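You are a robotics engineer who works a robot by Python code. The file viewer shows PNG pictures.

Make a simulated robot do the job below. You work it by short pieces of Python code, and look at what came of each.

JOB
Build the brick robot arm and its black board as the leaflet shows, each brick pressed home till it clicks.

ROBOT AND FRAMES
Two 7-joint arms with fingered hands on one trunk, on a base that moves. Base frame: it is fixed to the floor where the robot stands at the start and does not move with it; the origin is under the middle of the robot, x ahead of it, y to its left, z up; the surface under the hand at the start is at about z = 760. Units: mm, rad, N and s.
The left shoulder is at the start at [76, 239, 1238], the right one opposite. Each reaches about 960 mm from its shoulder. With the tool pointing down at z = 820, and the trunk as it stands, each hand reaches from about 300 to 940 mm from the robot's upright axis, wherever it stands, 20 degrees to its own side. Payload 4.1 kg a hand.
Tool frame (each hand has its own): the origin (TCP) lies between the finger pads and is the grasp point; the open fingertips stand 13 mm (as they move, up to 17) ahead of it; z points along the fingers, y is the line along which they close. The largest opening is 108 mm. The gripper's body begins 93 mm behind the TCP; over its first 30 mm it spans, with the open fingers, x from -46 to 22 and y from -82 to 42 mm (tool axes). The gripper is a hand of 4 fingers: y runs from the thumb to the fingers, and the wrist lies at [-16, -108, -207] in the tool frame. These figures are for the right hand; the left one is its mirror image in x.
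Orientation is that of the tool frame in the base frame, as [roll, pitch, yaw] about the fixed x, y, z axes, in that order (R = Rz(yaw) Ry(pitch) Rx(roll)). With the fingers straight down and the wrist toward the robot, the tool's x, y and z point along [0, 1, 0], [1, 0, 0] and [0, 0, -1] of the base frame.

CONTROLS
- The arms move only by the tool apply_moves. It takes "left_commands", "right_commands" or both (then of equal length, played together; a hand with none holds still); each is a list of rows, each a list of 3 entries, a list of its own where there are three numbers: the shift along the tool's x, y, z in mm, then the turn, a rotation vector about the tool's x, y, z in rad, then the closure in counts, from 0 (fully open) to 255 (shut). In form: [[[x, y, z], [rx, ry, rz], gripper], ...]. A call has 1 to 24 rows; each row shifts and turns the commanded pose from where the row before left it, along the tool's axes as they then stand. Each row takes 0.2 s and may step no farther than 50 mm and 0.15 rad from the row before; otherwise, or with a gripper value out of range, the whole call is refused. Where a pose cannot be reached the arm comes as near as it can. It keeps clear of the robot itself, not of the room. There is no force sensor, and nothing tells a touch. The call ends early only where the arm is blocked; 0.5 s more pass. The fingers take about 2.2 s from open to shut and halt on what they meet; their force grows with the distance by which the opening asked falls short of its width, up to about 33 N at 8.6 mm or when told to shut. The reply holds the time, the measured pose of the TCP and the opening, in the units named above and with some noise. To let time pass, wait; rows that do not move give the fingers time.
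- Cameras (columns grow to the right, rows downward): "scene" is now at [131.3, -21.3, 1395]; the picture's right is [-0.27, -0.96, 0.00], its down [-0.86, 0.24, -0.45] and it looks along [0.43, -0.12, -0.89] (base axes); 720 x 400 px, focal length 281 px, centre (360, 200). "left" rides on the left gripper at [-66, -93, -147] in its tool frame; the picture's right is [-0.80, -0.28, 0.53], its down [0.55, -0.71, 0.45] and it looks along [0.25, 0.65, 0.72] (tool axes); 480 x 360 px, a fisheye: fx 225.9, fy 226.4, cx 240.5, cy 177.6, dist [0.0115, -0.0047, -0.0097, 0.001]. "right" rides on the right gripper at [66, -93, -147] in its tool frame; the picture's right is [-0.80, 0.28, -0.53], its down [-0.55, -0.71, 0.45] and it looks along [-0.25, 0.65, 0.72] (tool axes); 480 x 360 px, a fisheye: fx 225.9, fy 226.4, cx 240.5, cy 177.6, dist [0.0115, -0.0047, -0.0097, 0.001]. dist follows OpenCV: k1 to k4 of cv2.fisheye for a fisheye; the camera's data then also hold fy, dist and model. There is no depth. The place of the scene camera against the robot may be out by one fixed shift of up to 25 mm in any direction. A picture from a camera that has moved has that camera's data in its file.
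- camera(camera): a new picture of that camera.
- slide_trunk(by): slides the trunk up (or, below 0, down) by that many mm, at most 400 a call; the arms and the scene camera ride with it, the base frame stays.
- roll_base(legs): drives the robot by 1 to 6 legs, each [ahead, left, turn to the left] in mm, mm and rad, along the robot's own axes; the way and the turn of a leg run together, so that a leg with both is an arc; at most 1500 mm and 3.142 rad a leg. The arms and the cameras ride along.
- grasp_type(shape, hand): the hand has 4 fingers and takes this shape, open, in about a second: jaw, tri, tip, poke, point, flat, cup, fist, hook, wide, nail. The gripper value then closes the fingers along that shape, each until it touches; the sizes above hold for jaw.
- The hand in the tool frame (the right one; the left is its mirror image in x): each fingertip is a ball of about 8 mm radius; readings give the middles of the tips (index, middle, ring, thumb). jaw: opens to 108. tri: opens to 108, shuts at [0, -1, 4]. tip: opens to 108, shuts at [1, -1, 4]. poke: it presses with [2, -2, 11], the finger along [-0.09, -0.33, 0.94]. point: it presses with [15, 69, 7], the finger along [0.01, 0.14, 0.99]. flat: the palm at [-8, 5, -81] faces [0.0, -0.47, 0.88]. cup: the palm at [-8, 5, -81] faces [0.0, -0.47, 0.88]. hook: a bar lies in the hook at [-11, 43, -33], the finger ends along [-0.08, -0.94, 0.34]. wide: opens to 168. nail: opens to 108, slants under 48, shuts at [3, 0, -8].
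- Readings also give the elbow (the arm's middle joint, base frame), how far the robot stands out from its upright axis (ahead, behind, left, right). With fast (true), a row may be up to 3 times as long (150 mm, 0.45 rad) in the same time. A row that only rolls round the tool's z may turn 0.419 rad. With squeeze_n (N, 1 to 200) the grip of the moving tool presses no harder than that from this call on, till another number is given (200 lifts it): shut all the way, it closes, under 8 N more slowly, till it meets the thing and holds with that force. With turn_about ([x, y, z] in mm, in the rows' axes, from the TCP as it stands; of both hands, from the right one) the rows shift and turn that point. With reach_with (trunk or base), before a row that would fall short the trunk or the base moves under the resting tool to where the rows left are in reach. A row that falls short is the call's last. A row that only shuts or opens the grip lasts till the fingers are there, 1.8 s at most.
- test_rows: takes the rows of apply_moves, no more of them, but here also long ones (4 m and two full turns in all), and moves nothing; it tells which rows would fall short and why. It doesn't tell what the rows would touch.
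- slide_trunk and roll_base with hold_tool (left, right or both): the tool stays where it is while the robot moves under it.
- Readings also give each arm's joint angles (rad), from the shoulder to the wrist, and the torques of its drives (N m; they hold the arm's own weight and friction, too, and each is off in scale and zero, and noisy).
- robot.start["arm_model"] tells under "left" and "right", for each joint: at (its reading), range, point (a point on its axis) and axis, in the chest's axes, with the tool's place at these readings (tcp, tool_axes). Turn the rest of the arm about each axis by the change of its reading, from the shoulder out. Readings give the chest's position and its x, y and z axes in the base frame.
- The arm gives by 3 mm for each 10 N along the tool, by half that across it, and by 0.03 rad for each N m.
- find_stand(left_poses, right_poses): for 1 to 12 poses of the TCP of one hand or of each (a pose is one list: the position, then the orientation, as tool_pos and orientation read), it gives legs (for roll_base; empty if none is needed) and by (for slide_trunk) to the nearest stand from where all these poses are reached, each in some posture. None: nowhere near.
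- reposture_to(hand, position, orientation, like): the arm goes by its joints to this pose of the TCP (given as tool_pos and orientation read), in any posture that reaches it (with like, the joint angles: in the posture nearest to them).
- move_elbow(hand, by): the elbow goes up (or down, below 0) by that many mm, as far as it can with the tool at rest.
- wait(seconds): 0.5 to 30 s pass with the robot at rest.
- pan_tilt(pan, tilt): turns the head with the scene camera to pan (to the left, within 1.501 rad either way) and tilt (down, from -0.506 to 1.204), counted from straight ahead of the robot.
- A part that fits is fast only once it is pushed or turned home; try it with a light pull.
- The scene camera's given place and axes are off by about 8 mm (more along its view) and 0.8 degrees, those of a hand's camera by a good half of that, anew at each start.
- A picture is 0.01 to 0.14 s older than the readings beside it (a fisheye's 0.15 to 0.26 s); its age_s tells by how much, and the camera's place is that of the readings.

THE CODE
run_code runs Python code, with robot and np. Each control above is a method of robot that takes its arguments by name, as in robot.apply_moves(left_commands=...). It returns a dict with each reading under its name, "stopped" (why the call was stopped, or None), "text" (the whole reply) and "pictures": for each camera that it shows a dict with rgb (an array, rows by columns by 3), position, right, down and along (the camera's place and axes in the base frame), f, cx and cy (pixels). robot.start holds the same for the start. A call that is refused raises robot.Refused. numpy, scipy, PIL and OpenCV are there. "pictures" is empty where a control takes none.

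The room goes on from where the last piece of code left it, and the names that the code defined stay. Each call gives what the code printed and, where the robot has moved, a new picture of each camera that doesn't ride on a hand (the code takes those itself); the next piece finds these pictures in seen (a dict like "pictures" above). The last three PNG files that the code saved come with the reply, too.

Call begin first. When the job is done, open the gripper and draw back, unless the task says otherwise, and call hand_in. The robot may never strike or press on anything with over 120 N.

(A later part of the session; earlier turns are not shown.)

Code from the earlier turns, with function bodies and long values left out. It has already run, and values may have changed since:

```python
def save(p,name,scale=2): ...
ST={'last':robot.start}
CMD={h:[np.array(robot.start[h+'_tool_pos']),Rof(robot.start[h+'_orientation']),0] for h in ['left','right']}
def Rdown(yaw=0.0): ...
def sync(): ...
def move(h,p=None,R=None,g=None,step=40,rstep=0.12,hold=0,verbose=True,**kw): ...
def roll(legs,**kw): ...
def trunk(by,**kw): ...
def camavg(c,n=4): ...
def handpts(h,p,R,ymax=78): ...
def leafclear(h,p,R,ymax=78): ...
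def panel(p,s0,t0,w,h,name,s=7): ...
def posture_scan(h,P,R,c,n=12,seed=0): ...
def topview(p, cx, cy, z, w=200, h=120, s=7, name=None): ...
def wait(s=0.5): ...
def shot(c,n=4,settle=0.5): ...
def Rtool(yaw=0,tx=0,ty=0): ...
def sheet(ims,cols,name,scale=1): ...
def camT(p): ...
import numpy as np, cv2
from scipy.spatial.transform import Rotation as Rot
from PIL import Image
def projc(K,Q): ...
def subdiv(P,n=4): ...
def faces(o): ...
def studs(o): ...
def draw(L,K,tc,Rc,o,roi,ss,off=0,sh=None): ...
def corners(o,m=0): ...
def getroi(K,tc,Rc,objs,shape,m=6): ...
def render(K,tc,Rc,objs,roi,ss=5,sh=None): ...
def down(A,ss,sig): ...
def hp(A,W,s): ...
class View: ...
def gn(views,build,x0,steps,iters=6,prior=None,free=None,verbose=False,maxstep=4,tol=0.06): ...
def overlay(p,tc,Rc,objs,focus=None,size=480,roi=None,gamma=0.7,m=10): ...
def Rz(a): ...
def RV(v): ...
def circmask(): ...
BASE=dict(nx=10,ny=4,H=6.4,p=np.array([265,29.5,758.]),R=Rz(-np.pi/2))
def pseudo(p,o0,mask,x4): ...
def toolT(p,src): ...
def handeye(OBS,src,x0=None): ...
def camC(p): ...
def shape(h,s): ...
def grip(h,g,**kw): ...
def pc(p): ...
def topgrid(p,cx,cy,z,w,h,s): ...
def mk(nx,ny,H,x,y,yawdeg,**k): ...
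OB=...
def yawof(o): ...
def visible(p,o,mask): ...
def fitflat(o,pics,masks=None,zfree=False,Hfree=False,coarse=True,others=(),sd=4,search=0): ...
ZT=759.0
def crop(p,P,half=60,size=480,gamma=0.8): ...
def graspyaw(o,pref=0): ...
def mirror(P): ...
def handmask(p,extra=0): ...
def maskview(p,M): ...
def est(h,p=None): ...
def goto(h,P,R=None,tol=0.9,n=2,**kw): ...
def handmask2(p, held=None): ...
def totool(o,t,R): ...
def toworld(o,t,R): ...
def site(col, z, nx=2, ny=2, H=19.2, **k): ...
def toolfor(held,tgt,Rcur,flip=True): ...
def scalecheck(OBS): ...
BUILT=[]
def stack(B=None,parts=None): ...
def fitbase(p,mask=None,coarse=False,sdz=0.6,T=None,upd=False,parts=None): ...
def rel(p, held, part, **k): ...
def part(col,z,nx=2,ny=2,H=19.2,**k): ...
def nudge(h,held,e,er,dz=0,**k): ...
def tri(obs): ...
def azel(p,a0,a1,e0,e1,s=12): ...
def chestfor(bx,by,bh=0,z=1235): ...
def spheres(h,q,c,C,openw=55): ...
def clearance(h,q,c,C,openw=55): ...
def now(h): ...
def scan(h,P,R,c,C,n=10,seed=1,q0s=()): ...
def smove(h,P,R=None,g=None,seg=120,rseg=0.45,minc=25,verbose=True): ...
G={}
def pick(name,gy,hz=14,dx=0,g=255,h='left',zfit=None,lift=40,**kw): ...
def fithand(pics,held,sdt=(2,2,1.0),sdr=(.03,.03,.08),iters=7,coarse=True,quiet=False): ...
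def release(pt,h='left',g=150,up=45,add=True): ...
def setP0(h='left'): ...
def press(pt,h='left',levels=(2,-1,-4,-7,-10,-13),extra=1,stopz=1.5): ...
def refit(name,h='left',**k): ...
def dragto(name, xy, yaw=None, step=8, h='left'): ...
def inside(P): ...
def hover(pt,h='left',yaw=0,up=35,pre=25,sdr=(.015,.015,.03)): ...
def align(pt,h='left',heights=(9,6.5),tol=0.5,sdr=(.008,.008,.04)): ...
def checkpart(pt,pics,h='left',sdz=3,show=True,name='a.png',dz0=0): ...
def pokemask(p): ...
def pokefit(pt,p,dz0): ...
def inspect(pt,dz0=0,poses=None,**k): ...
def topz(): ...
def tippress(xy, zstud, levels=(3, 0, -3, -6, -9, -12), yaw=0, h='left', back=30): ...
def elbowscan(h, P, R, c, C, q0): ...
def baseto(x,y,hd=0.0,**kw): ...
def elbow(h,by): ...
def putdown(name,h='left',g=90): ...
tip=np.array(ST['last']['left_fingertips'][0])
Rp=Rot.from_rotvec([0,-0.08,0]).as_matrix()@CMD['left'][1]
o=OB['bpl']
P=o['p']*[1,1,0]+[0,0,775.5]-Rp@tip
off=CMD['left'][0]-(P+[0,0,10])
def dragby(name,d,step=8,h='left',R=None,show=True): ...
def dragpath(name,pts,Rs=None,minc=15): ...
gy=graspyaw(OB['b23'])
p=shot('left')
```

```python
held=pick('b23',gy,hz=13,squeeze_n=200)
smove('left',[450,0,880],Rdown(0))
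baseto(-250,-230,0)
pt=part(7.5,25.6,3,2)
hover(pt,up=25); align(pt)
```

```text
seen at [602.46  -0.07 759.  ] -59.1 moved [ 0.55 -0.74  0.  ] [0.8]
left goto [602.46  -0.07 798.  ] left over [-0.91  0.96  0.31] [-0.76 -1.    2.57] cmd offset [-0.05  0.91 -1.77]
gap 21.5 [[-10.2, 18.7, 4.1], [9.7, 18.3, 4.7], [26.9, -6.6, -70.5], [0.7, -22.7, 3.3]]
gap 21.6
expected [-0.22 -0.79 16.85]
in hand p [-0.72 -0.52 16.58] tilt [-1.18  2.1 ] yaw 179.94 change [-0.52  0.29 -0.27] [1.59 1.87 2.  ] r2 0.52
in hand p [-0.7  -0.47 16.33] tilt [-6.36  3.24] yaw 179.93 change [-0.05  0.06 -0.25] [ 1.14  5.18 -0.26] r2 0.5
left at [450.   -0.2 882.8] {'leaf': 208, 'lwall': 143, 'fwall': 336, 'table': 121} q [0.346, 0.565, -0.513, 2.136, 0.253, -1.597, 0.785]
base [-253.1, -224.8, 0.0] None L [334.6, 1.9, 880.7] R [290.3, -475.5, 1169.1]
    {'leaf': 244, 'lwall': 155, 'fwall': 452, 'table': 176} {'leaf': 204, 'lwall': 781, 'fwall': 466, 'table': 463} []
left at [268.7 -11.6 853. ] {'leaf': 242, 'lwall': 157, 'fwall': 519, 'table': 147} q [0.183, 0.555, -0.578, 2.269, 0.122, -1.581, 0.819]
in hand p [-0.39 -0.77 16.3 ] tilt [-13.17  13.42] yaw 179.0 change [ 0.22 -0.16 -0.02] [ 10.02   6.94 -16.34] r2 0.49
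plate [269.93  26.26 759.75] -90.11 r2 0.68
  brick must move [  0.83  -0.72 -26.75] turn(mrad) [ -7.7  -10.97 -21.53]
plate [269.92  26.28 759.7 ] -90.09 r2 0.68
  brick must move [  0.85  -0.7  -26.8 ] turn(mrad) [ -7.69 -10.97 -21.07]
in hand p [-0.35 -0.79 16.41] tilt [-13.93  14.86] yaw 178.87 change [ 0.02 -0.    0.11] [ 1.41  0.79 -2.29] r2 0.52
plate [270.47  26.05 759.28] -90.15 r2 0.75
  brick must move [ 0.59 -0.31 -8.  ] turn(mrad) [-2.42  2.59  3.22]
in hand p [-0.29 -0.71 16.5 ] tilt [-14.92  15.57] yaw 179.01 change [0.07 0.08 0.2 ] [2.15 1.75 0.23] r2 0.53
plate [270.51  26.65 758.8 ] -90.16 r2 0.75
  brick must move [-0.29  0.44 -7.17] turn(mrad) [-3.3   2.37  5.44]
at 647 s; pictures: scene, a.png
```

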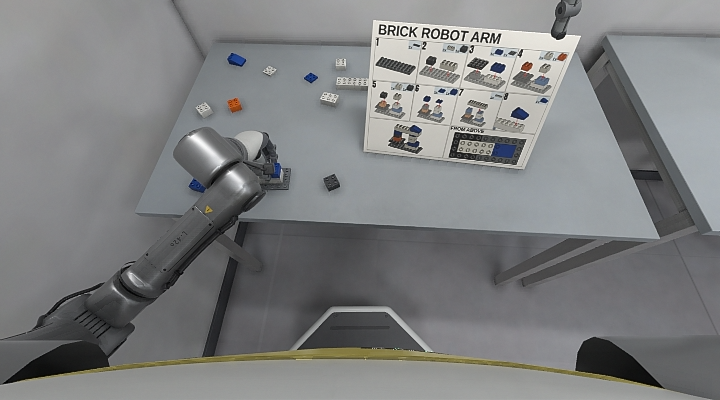

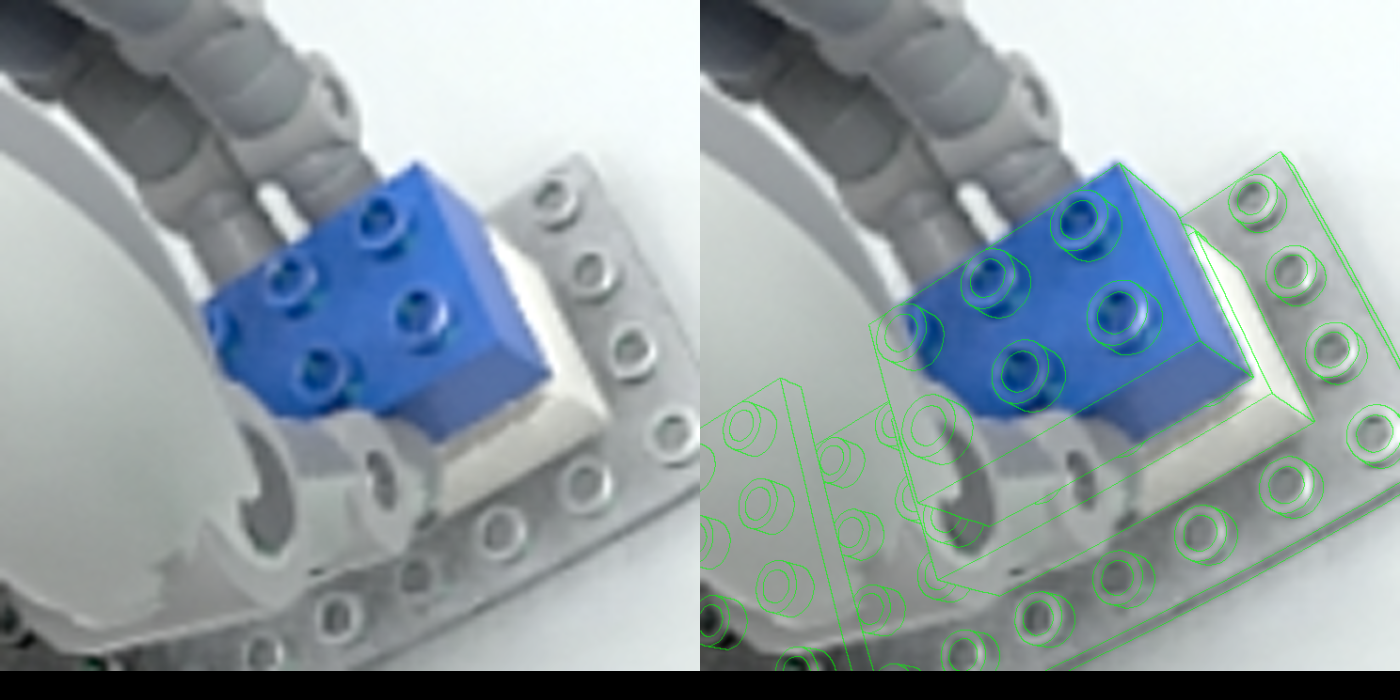

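```python
d=press(pt,levels=(2,-1,-4,-7,-10,-13)); print(d)
```

```text
plate [269.56  26.17 758.87] -90.44 r2 0.74
  cmd 2 tool [270.4 -13.3 803.6] brick off [-0.26 -0.32  3.73] tilt [6.12 2.74] rigid z 2.94 slip [-0.06 -0.86 -0.8 ] r2 0.6 tq 8.7 4.98
plate [271.64  25.9  758.2 ] -90.35 r2 0.74
  cmd -1 tool [272.5 -12.7 801.5] brick off [-0.25 -0.67  4.02] tilt [13.17  5.6 ] rigid z 2.43 slip [-0.63 -1.28 -1.61] r2 0.61 tq 7.47 3.66
plate [271.28  25.62 758.51] -90.85 r2 0.77
  cmd -4 tool [271.7 -12.8 800.9] brick off [-0.37 -0.34  1.7 ] tilt [-0.8   9.02] rigid z 0.2 slip [-0.41 -1.05 -1.51] r2 0.66 tq 6.49 3.21
plate [270.67  25.99 759.7 ] -90.84 r2 0.77
  cmd -7 tool [271.9 -12.7 801.2] brick off [-0.37  0.32  0.26] tilt [19.12 -1.55] rigid z -1.26 slip [-0.15 -0.7  -1.53] r2 0.65 tq 5.4 1.85
plate [271.34  25.97 759.82] -90.84 r2 0.76
  cmd -10 tool [271.8 -12.8 800.7] brick off [-0.48  0.5  -0.16] tilt [21.07 -1.61] rigid z -1.78 slip [ 0.02 -0.5  -1.63] r2 0.67 tq 3.27 0.86
2
at 656 s; pictures: scene, b.png
```

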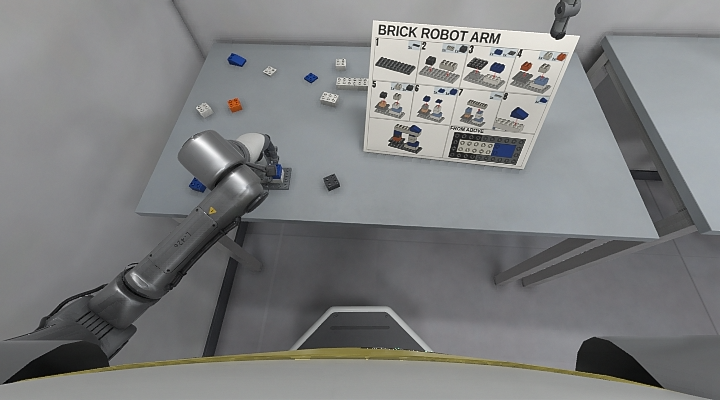

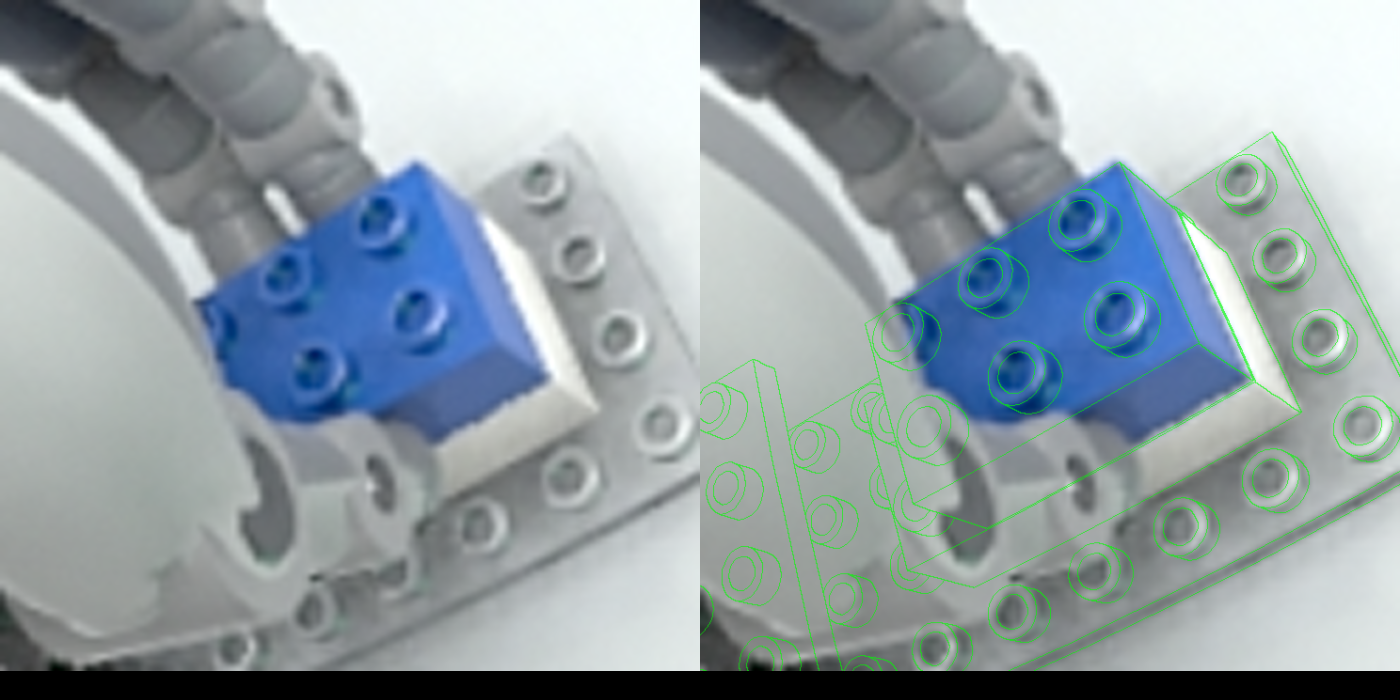

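```python
def pulltest(pt,h='left',up=4.0):
    move(h,G['P0']+[0,0,-1.5],step=4,verbose=False); a=shot(h,3); za=toolT(a,'both')[0][2]
    move(h,G['P0']+[0,0,up],step=2,verbose=False); b_=shot(h,3); zb=toolT(b_,'both')[0][2]
    h2=G['hlast']; M=handmask2(a,h2)[1]; Ba=fitbase(a,M,upd=True); Bb=fitbase(b_,M,sdz=5)
    print('  pull: hand rose',round(zb-za,2),'plate rose',round(Bb['p'][2]-Ba['p'][2],2))
    move(h,G['P0']+[0,0,-1.5],step=2,verbose=False)
    roi=getroi(a,*camC(a),stack(Ba),a['rgb'].shape,10)
    sheet([overlay(q,*camC(q),[],size=600,roi=roi)[:,:600] for q in (a,b_)],2,'b.png')
def release(pt,h='left',g=145,up=40):
    move(h,G['P0']+[0,0,-1.5],step=5,verbose=False); wait(0.5)
    grip(h,g); move(h,CMD[h][0]+[0,0,up],step=12,verbose=False)
    p=shot(h); x=checkpart(pt,[p],sdz=1); BUILT.append(pt)
pulltest(pt); release(pt)
```

```text
plate [271.49  25.02 758.69] -91.07 r2 0.75
plate [271.02  26.1  760.09] -90.64 r2 0.55
  pull: hand rose 4.96 plate rose 1.4
plate [271.03  26.07 759.27] -90.86 r2 0.74
part off by [-0.35  0.32 -0.44] rot [-2.99 11.98 -1.93] r2 [0.85]
at 664 s; pictures: scene, b.png, a.png
```

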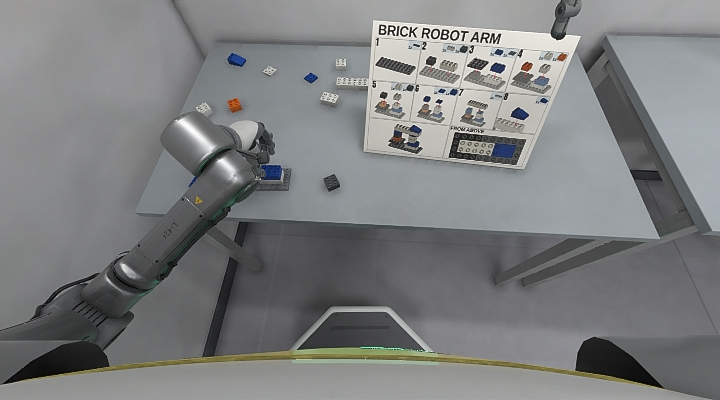

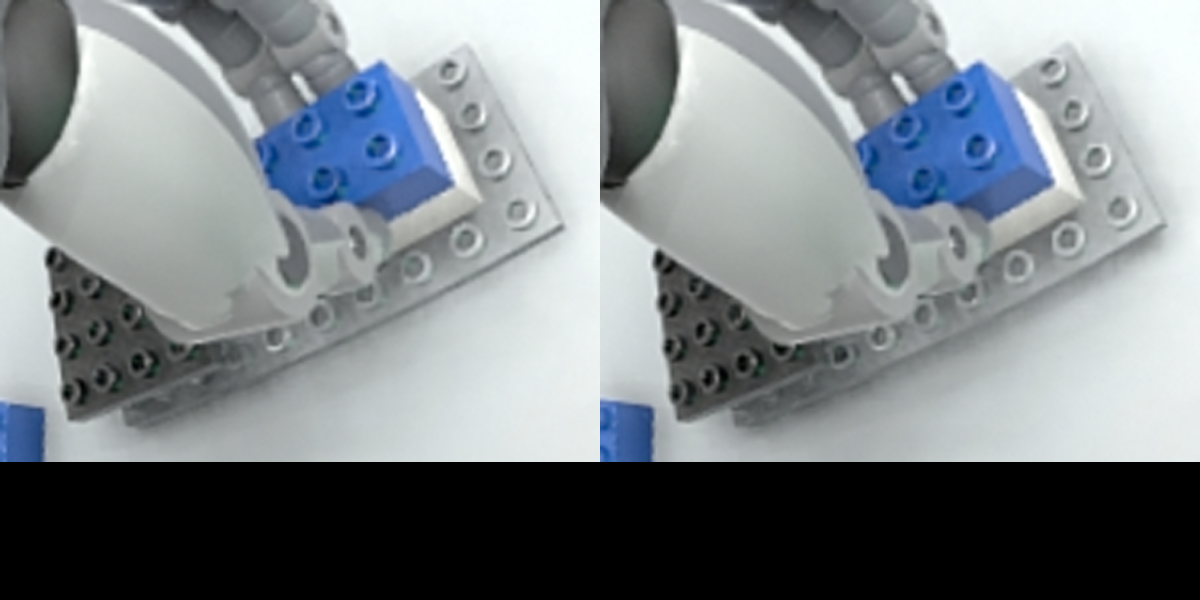

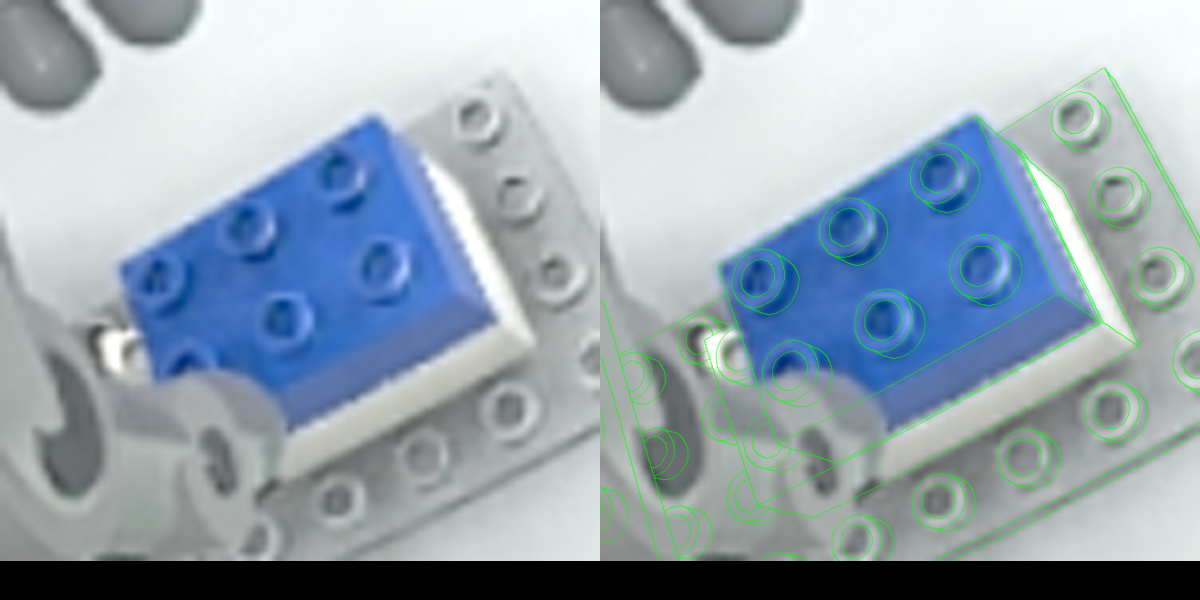

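```python
def over(name,pref=0,g=130,zsafe=None):
    gy=graspyaw(OB[name],pref); print('grasp yaw',np.degrees(gy)); zs=max(topz()+45,CMD['left'][0][2]) if zsafe is None else zsafe
    p0=CMD['left'][0]; smove('left',np.r_[p0[:2],zs],g=g,verbose=False)
    smove('left',np.r_[OB[name]['p'][:2],zs],Rdown(gy),verbose=False); smove('left',np.r_[OB[name]['p'][:2],818]); return gy
def carry(pt,up=25):
    zs=topz()+45; p0=CMD['left'][0]; smove('left',np.r_[p0[:2],zs],verbose=False)
    tg=toworld(pt,BASE['p'],BASE['R']); P,R=toolfor(G['held'],tg,Rdown(0)); smove('left',np.r_[P[:2],max(zs,P[2]+up+10)],R,verbose=False)
    hover(pt,up=up,pre=5); align(pt)
pt=part(2,32.0)
gy=over('orange'); held=pick('orange',gy,hz=14)
carry(pt)
```

```text
grasp yaw 24.621858823091994
left at [525.5 138.4 819. ] {'leaf': 270, 'lwall': 185, 'fwall': 279, 'table': 114} q [0.644, 0.503, -0.429, 1.257, 0.22, -1.239, 0.876]
seen at [524.96 137.42 759.  ] 24.4 moved [0.05 0.37 0.  ] [0.77]
left goto [524.96 137.42 799.  ] left over [-0.37  0.86  0.45] [ 1.68 -1.93  0.11] cmd offset [ 0.32  0.52 -1.2 ]
gap 21.8 [[-9.6, 19.0, 4.3], [8.6, 20.2, 3.7], [27.9, -6.0, -70.1], [1.3, -21.8, 2.1]]
gap 21.8
expected [ 0.22 -1.63 18.33]
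in hand p [-0.33 -0.42 18.36] tilt [-11.35  -4.37] yaw 90.61 change [-0.69  1.18  0.03] [-1.9  10.27 10.69] r2 0.67
in hand p [-0.22 -0.45 18.35] tilt [-16.07   0.16] yaw 90.54 change [ 0.05  0.03 -0.  ] [ 4.52  4.71 -1.21] r2 0.66
left at [271.9  74.5 841.7] {'leaf': 322, 'lwall': 108, 'fwall': 519, 'table': 136} q [0.079, 0.691, -0.398, 2.234, 0.29, -1.408, 0.714]
in hand p [-1.42 -0.95 18.08] tilt [-3.6  10.52] yaw 92.91 change [-1.03 -0.36 -0.28] [ 10.77 -12.69  41.39] r2 0.49
plate [269.05  25.99 760.13] -90.87 r2 0.62
  brick must move [ -0.98   1.22 -26.44] turn(mrad) [12.04 -7.84 39.51]
plate [269.12  25.96 759.91] -90.84 r2 0.62
  brick must move [ -0.92   1.19 -26.66] turn(mrad) [12.04 -7.83 39.95]
in hand p [-1.48 -1.13 17.87] tilt [-1.51 13.34] yaw 92.9 change [-0.04 -0.14 -0.21] [ 2.82 -2.08 -0.2 ] r2 0.57
plate [270.36  26.1  759.47] -90.83 r2 0.45
  brick must move [ 0.1   1.   -8.54] turn(mrad) [ 5.14 -6.54 -1.12]
in hand p [-1.51 -1.2  17.79] tilt [-1.69 15.05] yaw 92.84 change [-0.06 -0.19 -0.29] [ 4.52 -1.89 -1.35] r2 0.57
plate [269.8   25.99 759.83] -90.92 r2 0.66
  brick must move [ 0.23  0.18 -6.16] turn(mrad) [ 5.3  -8.   -3.55]
at 687 s; pictures: scene, a.png
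```

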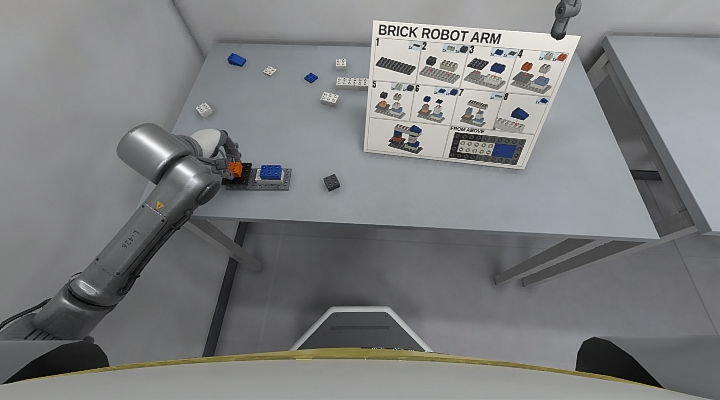

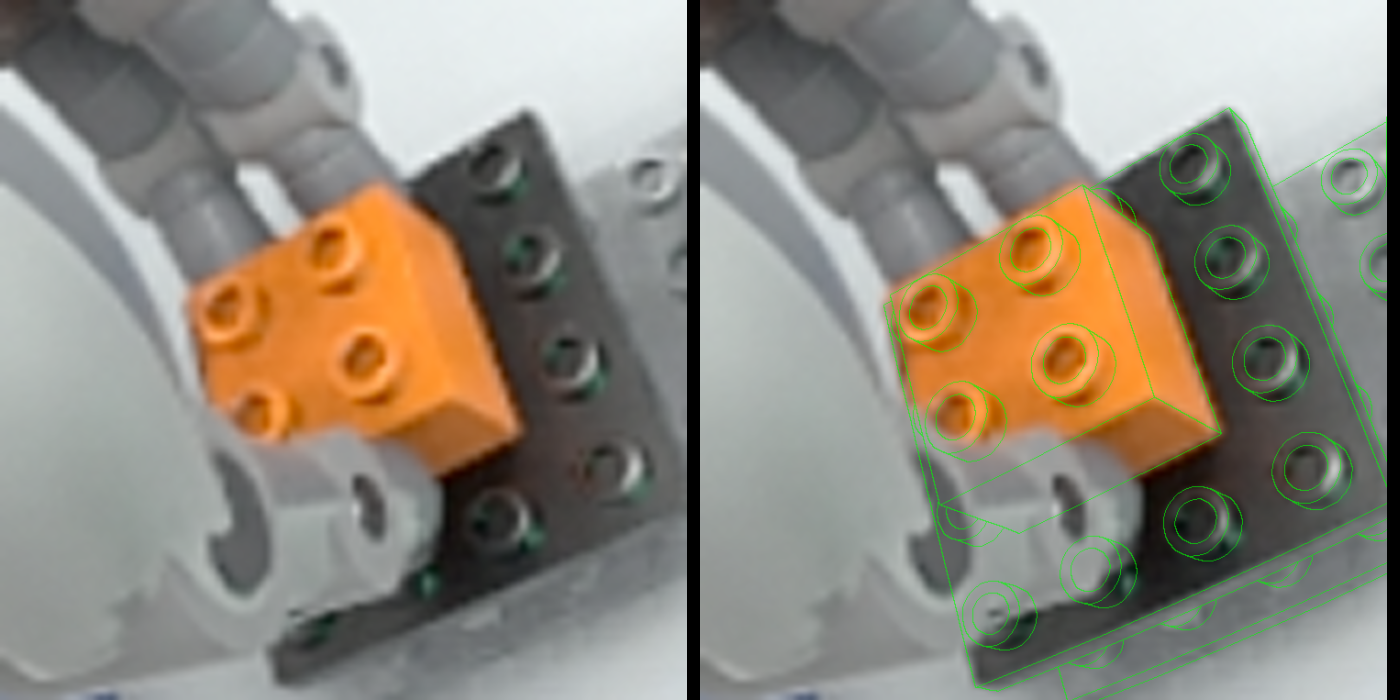

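```python
d=press(pt,levels=(2,-1,-4,-7,-10,-13)); print(d)
if d>=2:
    pulltest(pt); release(pt)
```

```text
plate [269.87  26.41 759.51] -90.87 r2 0.66
  cmd 2 tool [272.7  77.  811.7] brick off [-0.63  0.44  3.81] tilt [-9.12  3.81] rigid z 3.19 slip [ 0.17 -0.22 -0.62] r2 0.59 tq 7.98 5.19
plate [269.72  26.66 759.56] -90.82 r2 0.66
  cmd -1 tool [272.9  76.7 811.5] brick off [-0.58  0.55  3.87] tilt [-9.9   1.54] rigid z 2.95 slip [ 0.39 -0.4  -0.92] r2 0.56 tq 6.16 2.94
plate [270.39  26.01 760.33] -90.8 r2 0.67
  cmd -4 tool [273.5  75.2 812.2] brick off [-0.48  0.52  4.17] tilt [-7.67  0.12] rigid z 2.68 slip [ 0.52 -0.82 -1.5 ] r2 0.53 tq 4.88 1.95
plate [270.43  25.99 760.34] -90.78 r2 0.67
  cmd -7 tool [273.9  75.  811.8] brick off [-0.29  0.23  4.79] tilt [-3.41 -2.72] rigid z 2.29 slip [ 0.54 -1.46 -2.52] r2 0.5 tq 3.8 0.68
plate [269.83  25.94 760.64] -90.84 r2 0.66
  cmd -10 tool [274.3  75.5 811.9] brick off [-0.26  0.03  4.84] tilt [-4.03  5.54] rigid z 1.76 slip [ 0.46 -1.69 -3.11] r2 0.53 tq 1.3 -0.7
plate [269.75  25.33 760.08] -90.84 r2 0.67
  cmd -13 tool [272.8  74.8 811.3] brick off [-0.12  0.2   4.94] tilt [-0.62 -2.25] rigid z 1.21 slip [ 0.04 -1.9  -3.77] r2 0.54 tq -0.32 -1.79
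0
at 697 s; pictures: scene, b.png
```

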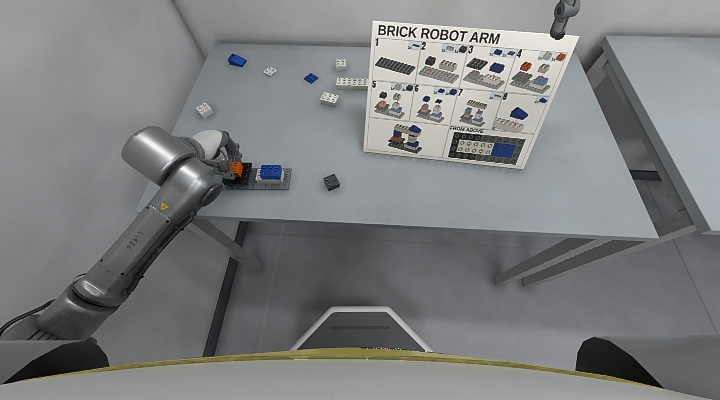

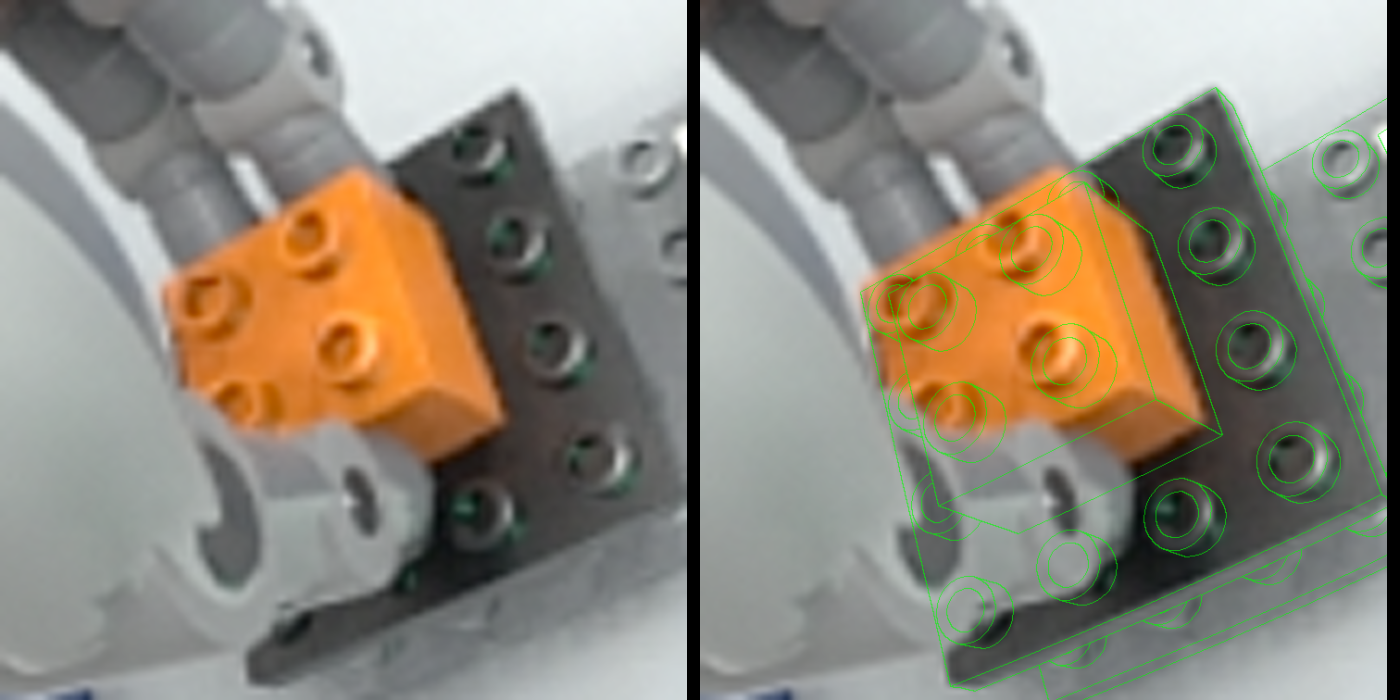

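```python
move('left',G['P0']+[0,0,2],step=4,verbose=False); pu=shot('left'); hu=fithand([pu],G['hlast'],sdt=(1,1,1.5),coarse=False)
grip('left',145); move('left',CMD['left'][0]+[0,0,35],step=10,verbose=False)
x=inspect(pt,dz0=4.4,poses=[([-40,45,30],0),([25,25,30],0.6),([-25,60,30],-0.4)])
pics=G['pics']; sv=BUILT; blk=BUILT[2]
def checkany(k,parts,pics,name=None):
    Bs=[fitbase(p,parts=parts) for p in pics]; Ts=[camC(p) for p in pics]; pt_=parts[k]
    def build(x,i):
        L=list(parts); L[k]=dict(pt_,p=pt_['p']+x[:3],R=RV(x[3:])@pt_['R']); return stack(Bs[i],L),*Ts[i],None
    x0=np.zeros(6); views=[View(p,build(x0,i)[0],*Ts[i],mask=handmask2(p)[1],focus=[k+1]) for i,p in enumerate(pics)]
    x,sd=gn(views,build,x0,[.3,.3,.4,.015,.015,.012],iters=8,prior=(x0,[2,2,3,.05,.05,.05]))
    print('part',k,'off by',x[:3],'rot',x[3:]*1000,'r2',[round(float(v.r2),2) for v in views]); return x
parts=BUILT+[dict(pt,p=pt['p']+x[:3],R=RV(x[3:]))]
for k in (1,2,3): checkany(k,parts,pics)
```

```text
in hand p [-1.67 -3.2  15.14] tilt [ 4.74 32.42] yaw 91.81 change [-0.14  0.06  1.13] [12.03 -4.25 -4.54] r2 0.53
plate [269.3   24.97 759.89] -90.5 r2 0.6
plate [269.21  25.   759.97] -90.46 r2 0.69
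plate [268.28  24.91 759.91] -90.73 r2 0.53
plate [268.1   25.35 760.84] -90.56 r2 0.67
part off by [-0.66  0.38  4.33] rot [5.33 2.99 2.89] r2 [0.8, 0.71, 0.82]
plate [269.24  24.99 759.64] -90.37 r2 0.68
plate [268.26  24.86 759.57] -90.68 r2 0.56
plate [268.25  25.13 760.49] -90.53 r2 0.69
part 1 off by [-0.57  0.33  0.28] rot [30.06 21.29 -3.75] r2 [0.73, 0.8, 0.71]
plate [269.24  24.99 759.64] -90.37 r2 0.68
plate [268.26  24.86 759.57] -90.68 r2 0.56
plate [268.25  25.13 760.49] -90.53 r2 0.69
part 2 off by [ 0.12  0.03 -0.08] rot [6.12 5.15 0.1 ] r2 [0.73, 0.68, 0.68]
plate [269.24  24.99 759.64] -90.37 r2 0.68
plate [268.26  24.86 759.57] -90.68 r2 0.56
plate [268.25  25.13 760.49] -90.53 r2 0.69
part 3 off by [-0.2   0.21  0.28] rot [10.47 13.7   0.33] r2 [0.85, 0.6, 0.87]
at 710 s; pictures: scene, a.png
```

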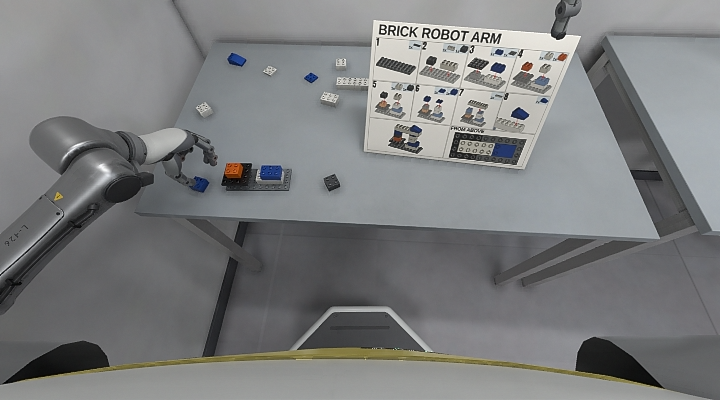

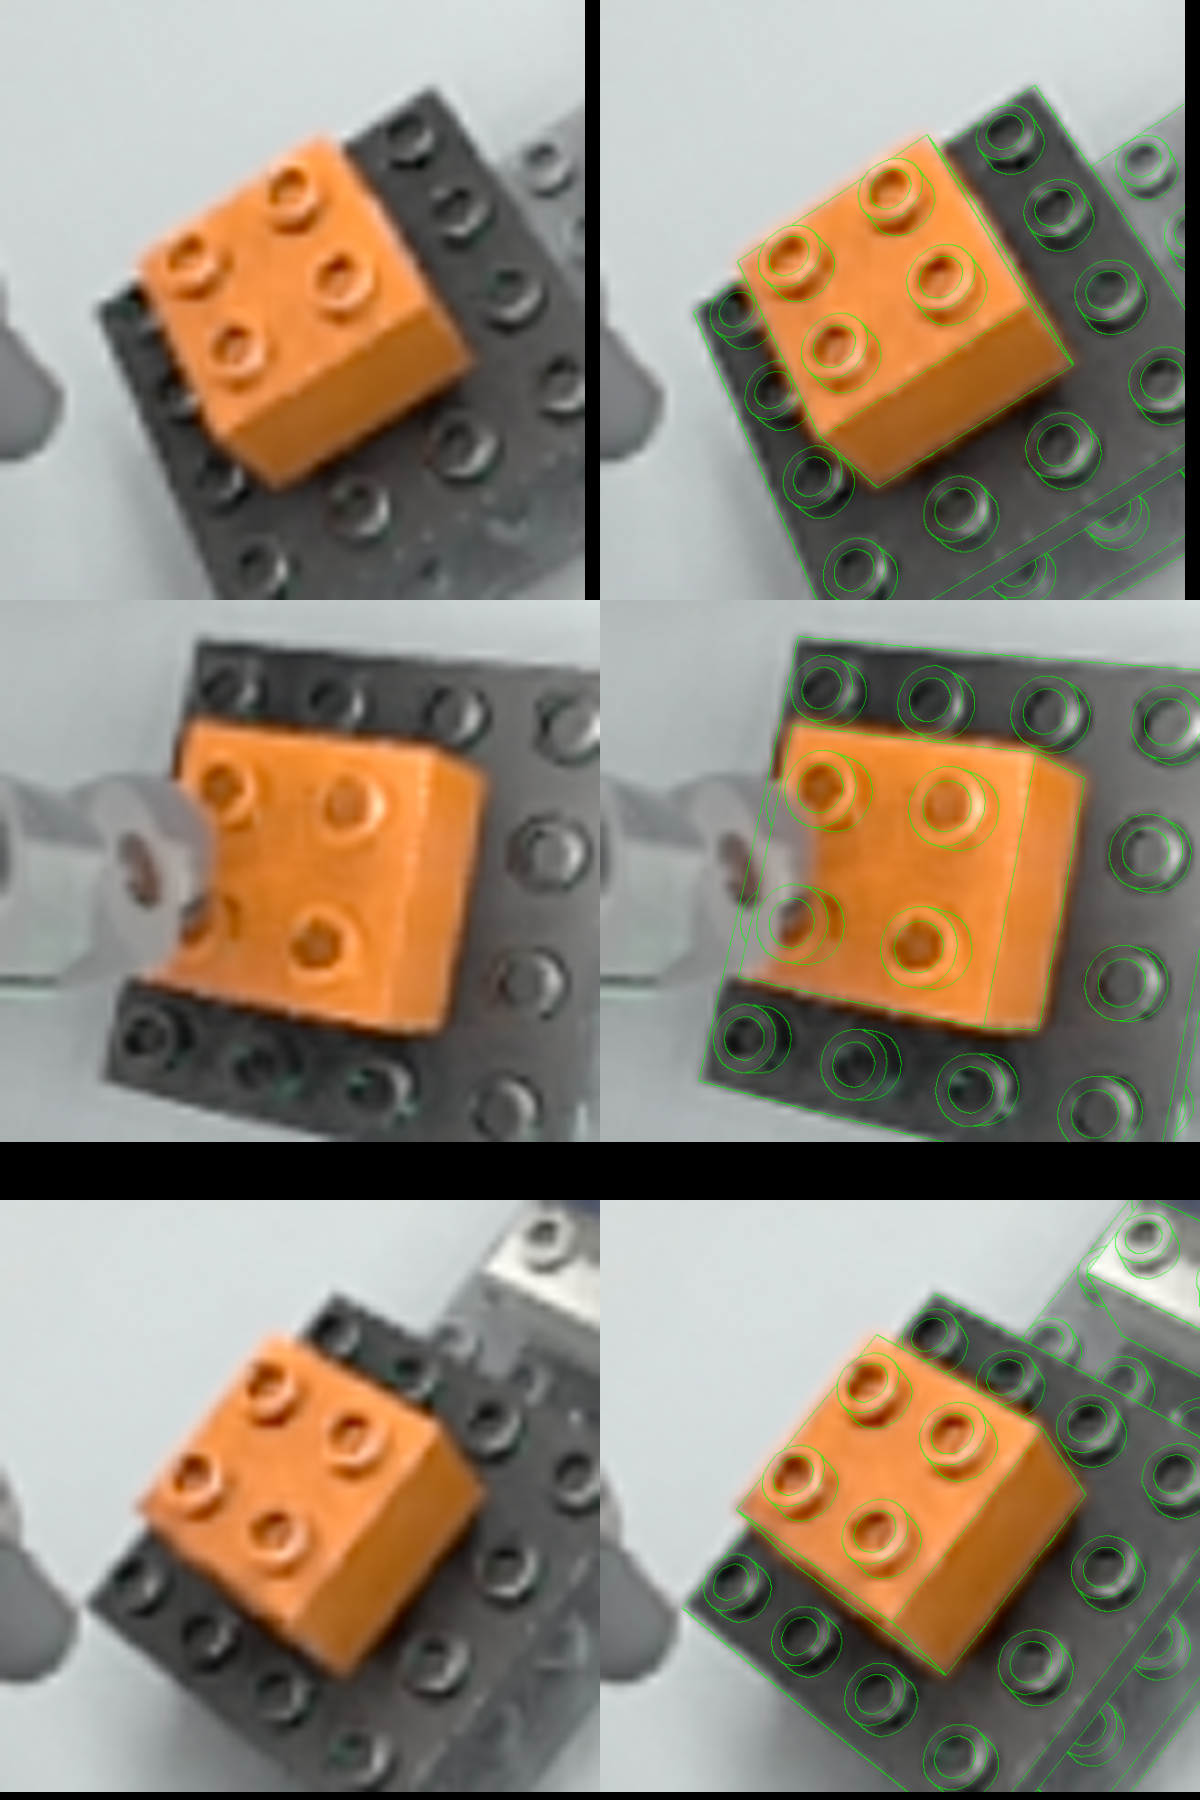

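```python
def measure(pt,held,h='left',n=4,sdz=0.3,sdr=(.008,.008,.04)):
    p=shot(h,n); h2=fithand([p],held,sdt=(1.5,1.5,sdz),sdr=sdr,coarse=False,quiet=True)
    import io,contextlib
    with contextlib.redirect_stdout(io.StringIO()): B=fitbase(p,handmask2(p,h2)[1],upd=True)
    t,R=toolT(p,'both'); hw=totool(toworld(h2,t,R),B['p'],B['R']); d=hw['p']-pt['p']
    yw=(yawof(hw)-yawof(pt)+np.pi/4)%(np.pi/2)-np.pi/4
    G.update(p=p,hlast=h2,B=B); return d,yw,hw
def seat(pt,h='left',zc=3.2,tol=0.35,tries=7):
    held=G['held']
    for i in range(tries):
        move(h,G['P0']+[0,0,zc],step=2,verbose=False); d,yw,hw=measure(pt,held,h)
        print('  seat',i,'off',d,'yaw',round(yw*1000,1),'tilt',hw['R'][:2,2]*1000,'r2',round(G['r2'],2),'plate',BASE['p'][:2])
        if np.abs(d[:2]).max()<tol and abs(yw)<0.015 and d[2]<4.3: return True
        corr=-BASE['R']@np.r_[d[:2],0]
        if np.abs(d[:2]).max()<tol and d[2]>=4.3: corr=corr+[0,0,-0.8]
        if i%2==1 or np.abs(d[:2]).max()>1.2: move(h,CMD[h][0]+[0,0,2.5],step=2.5,verbose=False)
        G['P0']=G['P0']+corr*0.9
        if abs(yw)>0.008:
            R0=CMD[h][1]; R1=Rz(-0.7*yw)@R0; G['P0']=G['P0']+(R0-R1)@held['p']; move(h,np.r_[G['P0'][:2],CMD[h][0][2]],R1,verbose=False)
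        else: move(h,np.r_[G['P0'][:2],CMD[h][0][2]],verbose=False)
    return False
def regrasp(pt,dx,hz=14,h='left',g=145):
    o=toworld(dict(pt,p=pt['p']+dx),BASE['p'],BASE['R']); R=Rdown(yawof(BASE)+np.pi/2); P=o['p']+[0,0,hz+4+0.4]
    grip(h,g); smove(h,np.r_[P[:2],max(CMD[h][0][2],P[2]+30)],R,verbose=False); goto(h,P+[0,0,22],R); off=CMD[h][0]-(P+[0,0,22])
    move(h,P+off,step=8,verbose=False); pa=shot(h); B=fitbase(pa,upd=True); o=toworld(dict(pt,p=pt['p']+dx),B['p'],B['R'])
    grip(h,255,squeeze_n=200); pb=shot(h); h0=totool(o,*toolT(pa,'both'))
    G['held']=fithand([pb],h0,sdt=(3,3,.3),sdr=(.008,.008,.1)); G['P0']=CMD[h][0]-[0,0,dx[2]]
regrasp(pt,np.array([-0.7,0.35,4.4]))
ok=seat(pt); print(ok)
```

```text
left goto [268.92  74.04 835.8 ] left over [ 1.28  0.51 -1.44] [1.98 1.15 0.3 ] cmd offset [-0.69  1.87  0.98]
plate [268.58  25.52 760.49] -90.64 r2 0.55
in hand p [-2.16 -1.73 19.16] tilt [12.73 -0.66] yaw -179.04 change [-1.72 -3.17 -0.3 ] [ -1.87 -14.41  16.43] r2 0.62
  seat 0 off [ 0.61 -1.42  3.9 ] yaw 7.0 tilt [-10.87  -1.04] r2 0.62 plate [267.21  25.01]
  seat 1 off [ 0.59 -0.71  5.81] yaw 10.6 tilt [-13.52   0.17] r2 0.67 plate [267.78  25.99]
  seat 2 off [ 0.56 -0.78  4.38] yaw -3.6 tilt [-8.41 -4.63] r2 0.66 plate [265.97  25.51]
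  seat 3 off [ 0.51 -0.71  4.31] yaw -6.1 tilt [-13.83  -1.61] r2 0.64 plate [267.08  26.34]
  seat 4 off [ 0.39 -0.59  4.56] yaw -3.4 tilt [-14.01  -4.18] r2 0.65 plate [267.65  28.08]
  seat 5 off [ 0.5  -0.59  4.2 ] yaw -4.8 tilt [-13.38  -6.13] r2 0.65 plate [267.58  28.16]
  seat 6 off [ 0.93 -1.01  5.92] yaw 7.2 tilt [-13.27  -4.08] r2 0.65 plate [269.07  27.4 ]
False
at 736 s; pictures: scene
```

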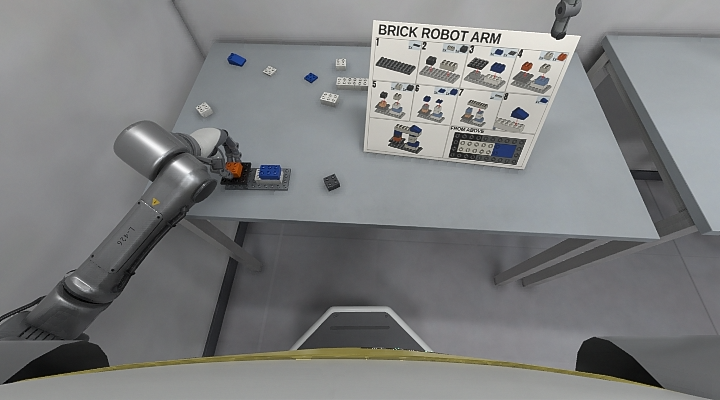

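```python
print(CMD['left'][0],G['P0'],ST['last']['left_tool_pos'])
move('left',G['P0']+[0,0,2],step=2,verbose=False); d,yw,hw=measure(pt,G['held']); print(d,yw,toolT(G['p'],'both')[0])
d=press(pt,levels=(-1,-4,-7,-10),stopz=2.2); print(d)
```

```text
[273.56  79.48 813.58] [273.56  79.48 810.38] [274.2, 77.2, 815.0]
[-0.04  0.92  4.77] 0.06051723122875363 [273.62  77.31 814.55]
plate [267.81  29.54 758.52] -90.12 r2 0.1
  cmd -1 tool [274.8  78.5 813.8] brick off [-0.13  3.99  5.35] tilt [-2.58 -3.2 ] rigid z 5.02 slip [ 1.53 -0.68 -0.33] r2 0.64 tq 6.89 3.41
askew
0
at 739 s; pictures: scene, b.png
```

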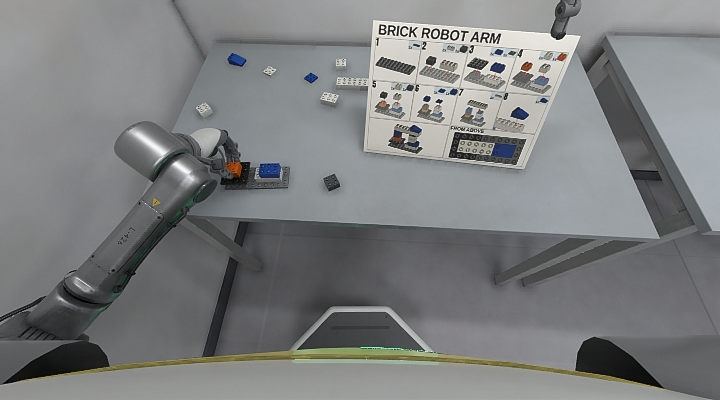

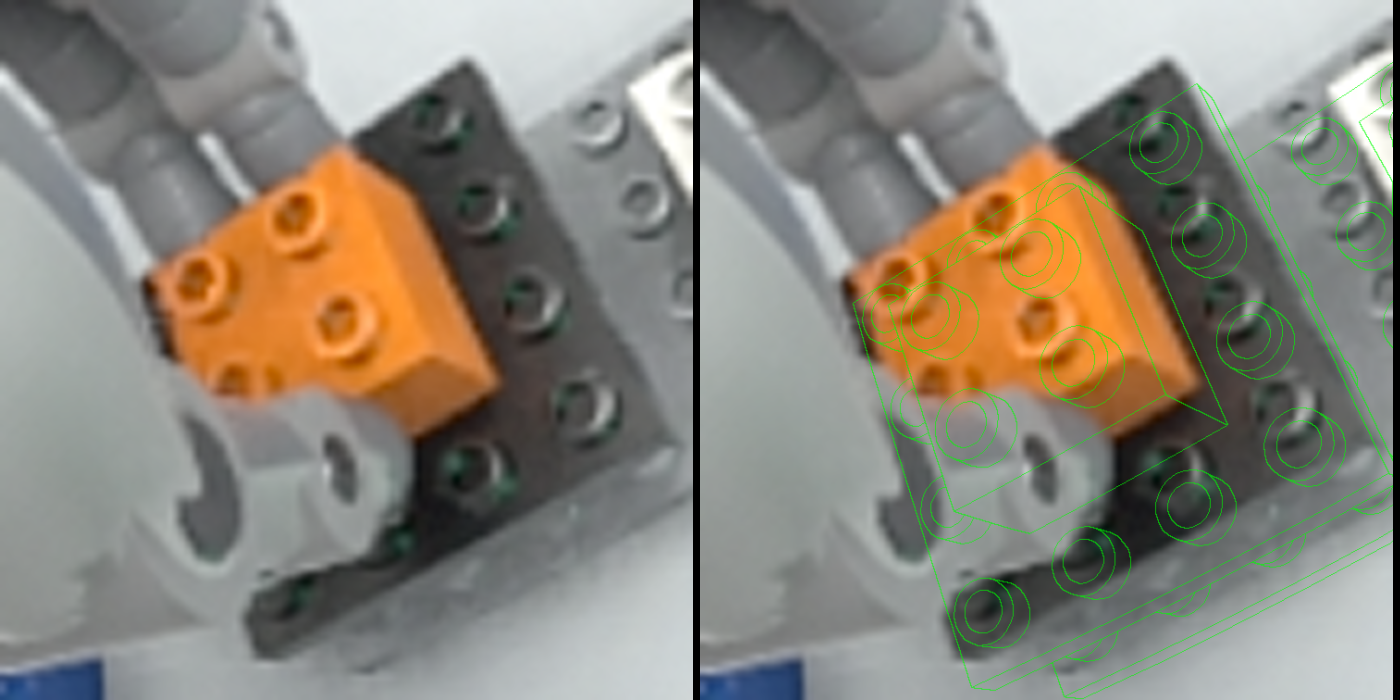

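```python
def fitbase(p,mask=None,coarse=False,sdz=0.6,T=None,upd=False,parts=None,quiet=False):
    tc,Rc=T or camC(p); mask=handmask2(p)[1] if mask is None else mask
    def build(x,i): return stack(dict(BASE,p=x[:3].copy(),R=RV([x[4],x[5],0])@Rz(x[3])),parts),tc,Rc,None
    x0=np.r_[BASE['p'][:2],ZT+0.5,yawof(BASE),0,0]; fr=lambda i:[0,1,2,3]; pr=(x0,[6,6,sdz,.1,.001,.001])
    def run(xs,sigs):
        v=View(p,build(xs,0)[0],tc,Rc,mask=mask); x=xs; s0=v.sig
        for s in sigs:
            v.sig=s; v.hps=s*3; v.band=5; x,sd=gn([v],build,x,[.5*s,.5*s,1,.008*s,.01,.01],iters=5,prior=pr,free=lambda i:[0,1,3])
        v.sig=s0; v.hps=2.5; v.band=3; x,sd=gn([v],build,x,[.3,.3,.6,.005,.01,.01],iters=6,prior=pr,free=fr); return float(v.r2),x
    best=run(x0,[1.3] if coarse else [])
    if best[0]<0.6:
        best=max([best,run(x0,[2.5,1.3])],key=lambda b:b[0])
    if best[0]<0.5:
        for d in [(5,0),(-5,0),(0,5),(0,-5)]:
            best=max([best,run(x0+np.r_[d,0,0,0,0],[2.5,1.3])],key=lambda b:b[0])
            if best[0]>0.55: break
    r2,x=best; B=build(x,0)[0][0]; G['r2b']=r2
    if not quiet or r2<0.5: print('plate',B['p'],round(np.degrees(x[3]),2),'r2',round(r2,2))
    if r2<0.4: raise RuntimeError('plate fit lost')
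    if upd: BASE['p']=np.r_[B['p'][:2],ZT]; BASE['R']=Rz(x[3])
    return B
d,yw,hw=measure(pt,G['held']); print(d,yw,BASE['p'],np.degrees(yawof(BASE)),G['r2b'])
p=G['p']; Image.fromarray(overlay(p,*camC(p),stack(G['B'],BUILT+[dict(pt,p=pt['p']+[0,0,3.3])]),focus=[len(BUILT)+1],size=700,m=25)).save('b.png')
```

```text
[ 0.54 -0.37  2.91] -0.010269770327382854 [273.34  29.44 759.  ] -89.29448464642128 0.6559312441000287
at 739 s; pictures: scene, b.png
```

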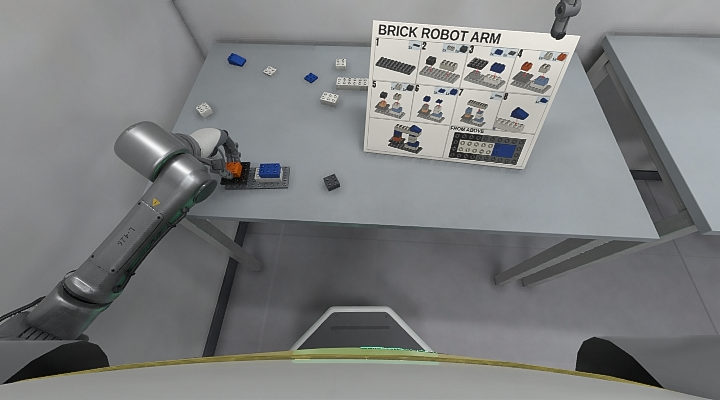

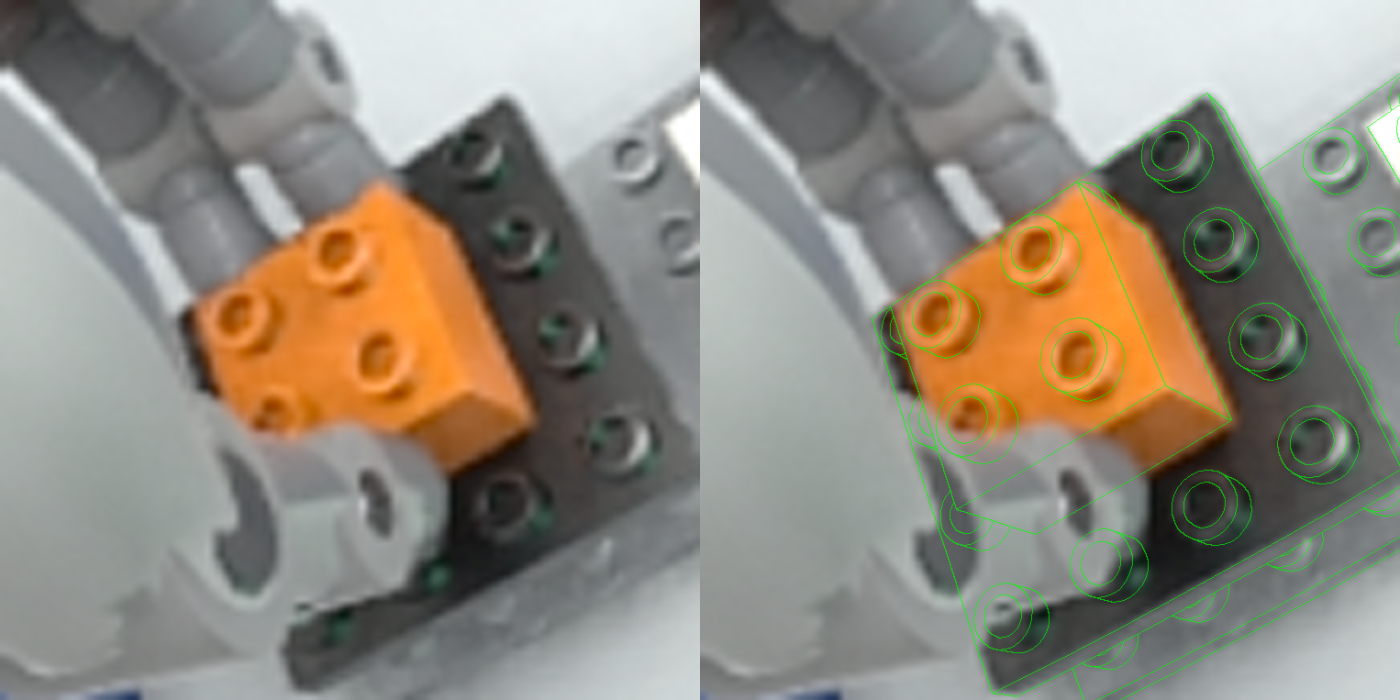

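```python
G['held']=G['hlast']
d=press(pt,levels=(-4,-7,-10,-13),stopz=1.6); print(d)
if d>=2:
    pulltest(pt); release(pt)
```

```text
plate [273.19  28.43 759.53] -89.29 r2 0.66
  cmd -4 tool [274.8  77.2 811.5] brick off [ 0.53 -0.65  1.2 ] tilt [ 2.42 -1.24] rigid z 0.67 slip [-0.02 -0.28 -0.54] r2 0.62 tq 6.57 3.42
plate [272.04  28.4  759.49] -89.89 r2 0.66
  cmd -7 tool [274.1  77.4 811.1] brick off [ 0.55 -0.62  0.86] tilt [10.33  1.  ] rigid z -0.09 slip [-0.56 -0.38 -0.96] r2 0.64 tq 4.38 2.26
2
plate [270.24  27.21 760.19] -91.2 r2 0.67
plate [270.85  28.48 763.11] -91.09 r2 0.65
  pull: hand rose 3.55 plate rose 2.92
plate [271.49  28.57 759.05] -90.55 r2 0.66
part off by [ 0.87 -1.18  2.88] rot [9.48 9.64 3.7 ] r2 [0.8]
at 752 s; pictures: scene, b.png, a.png
```

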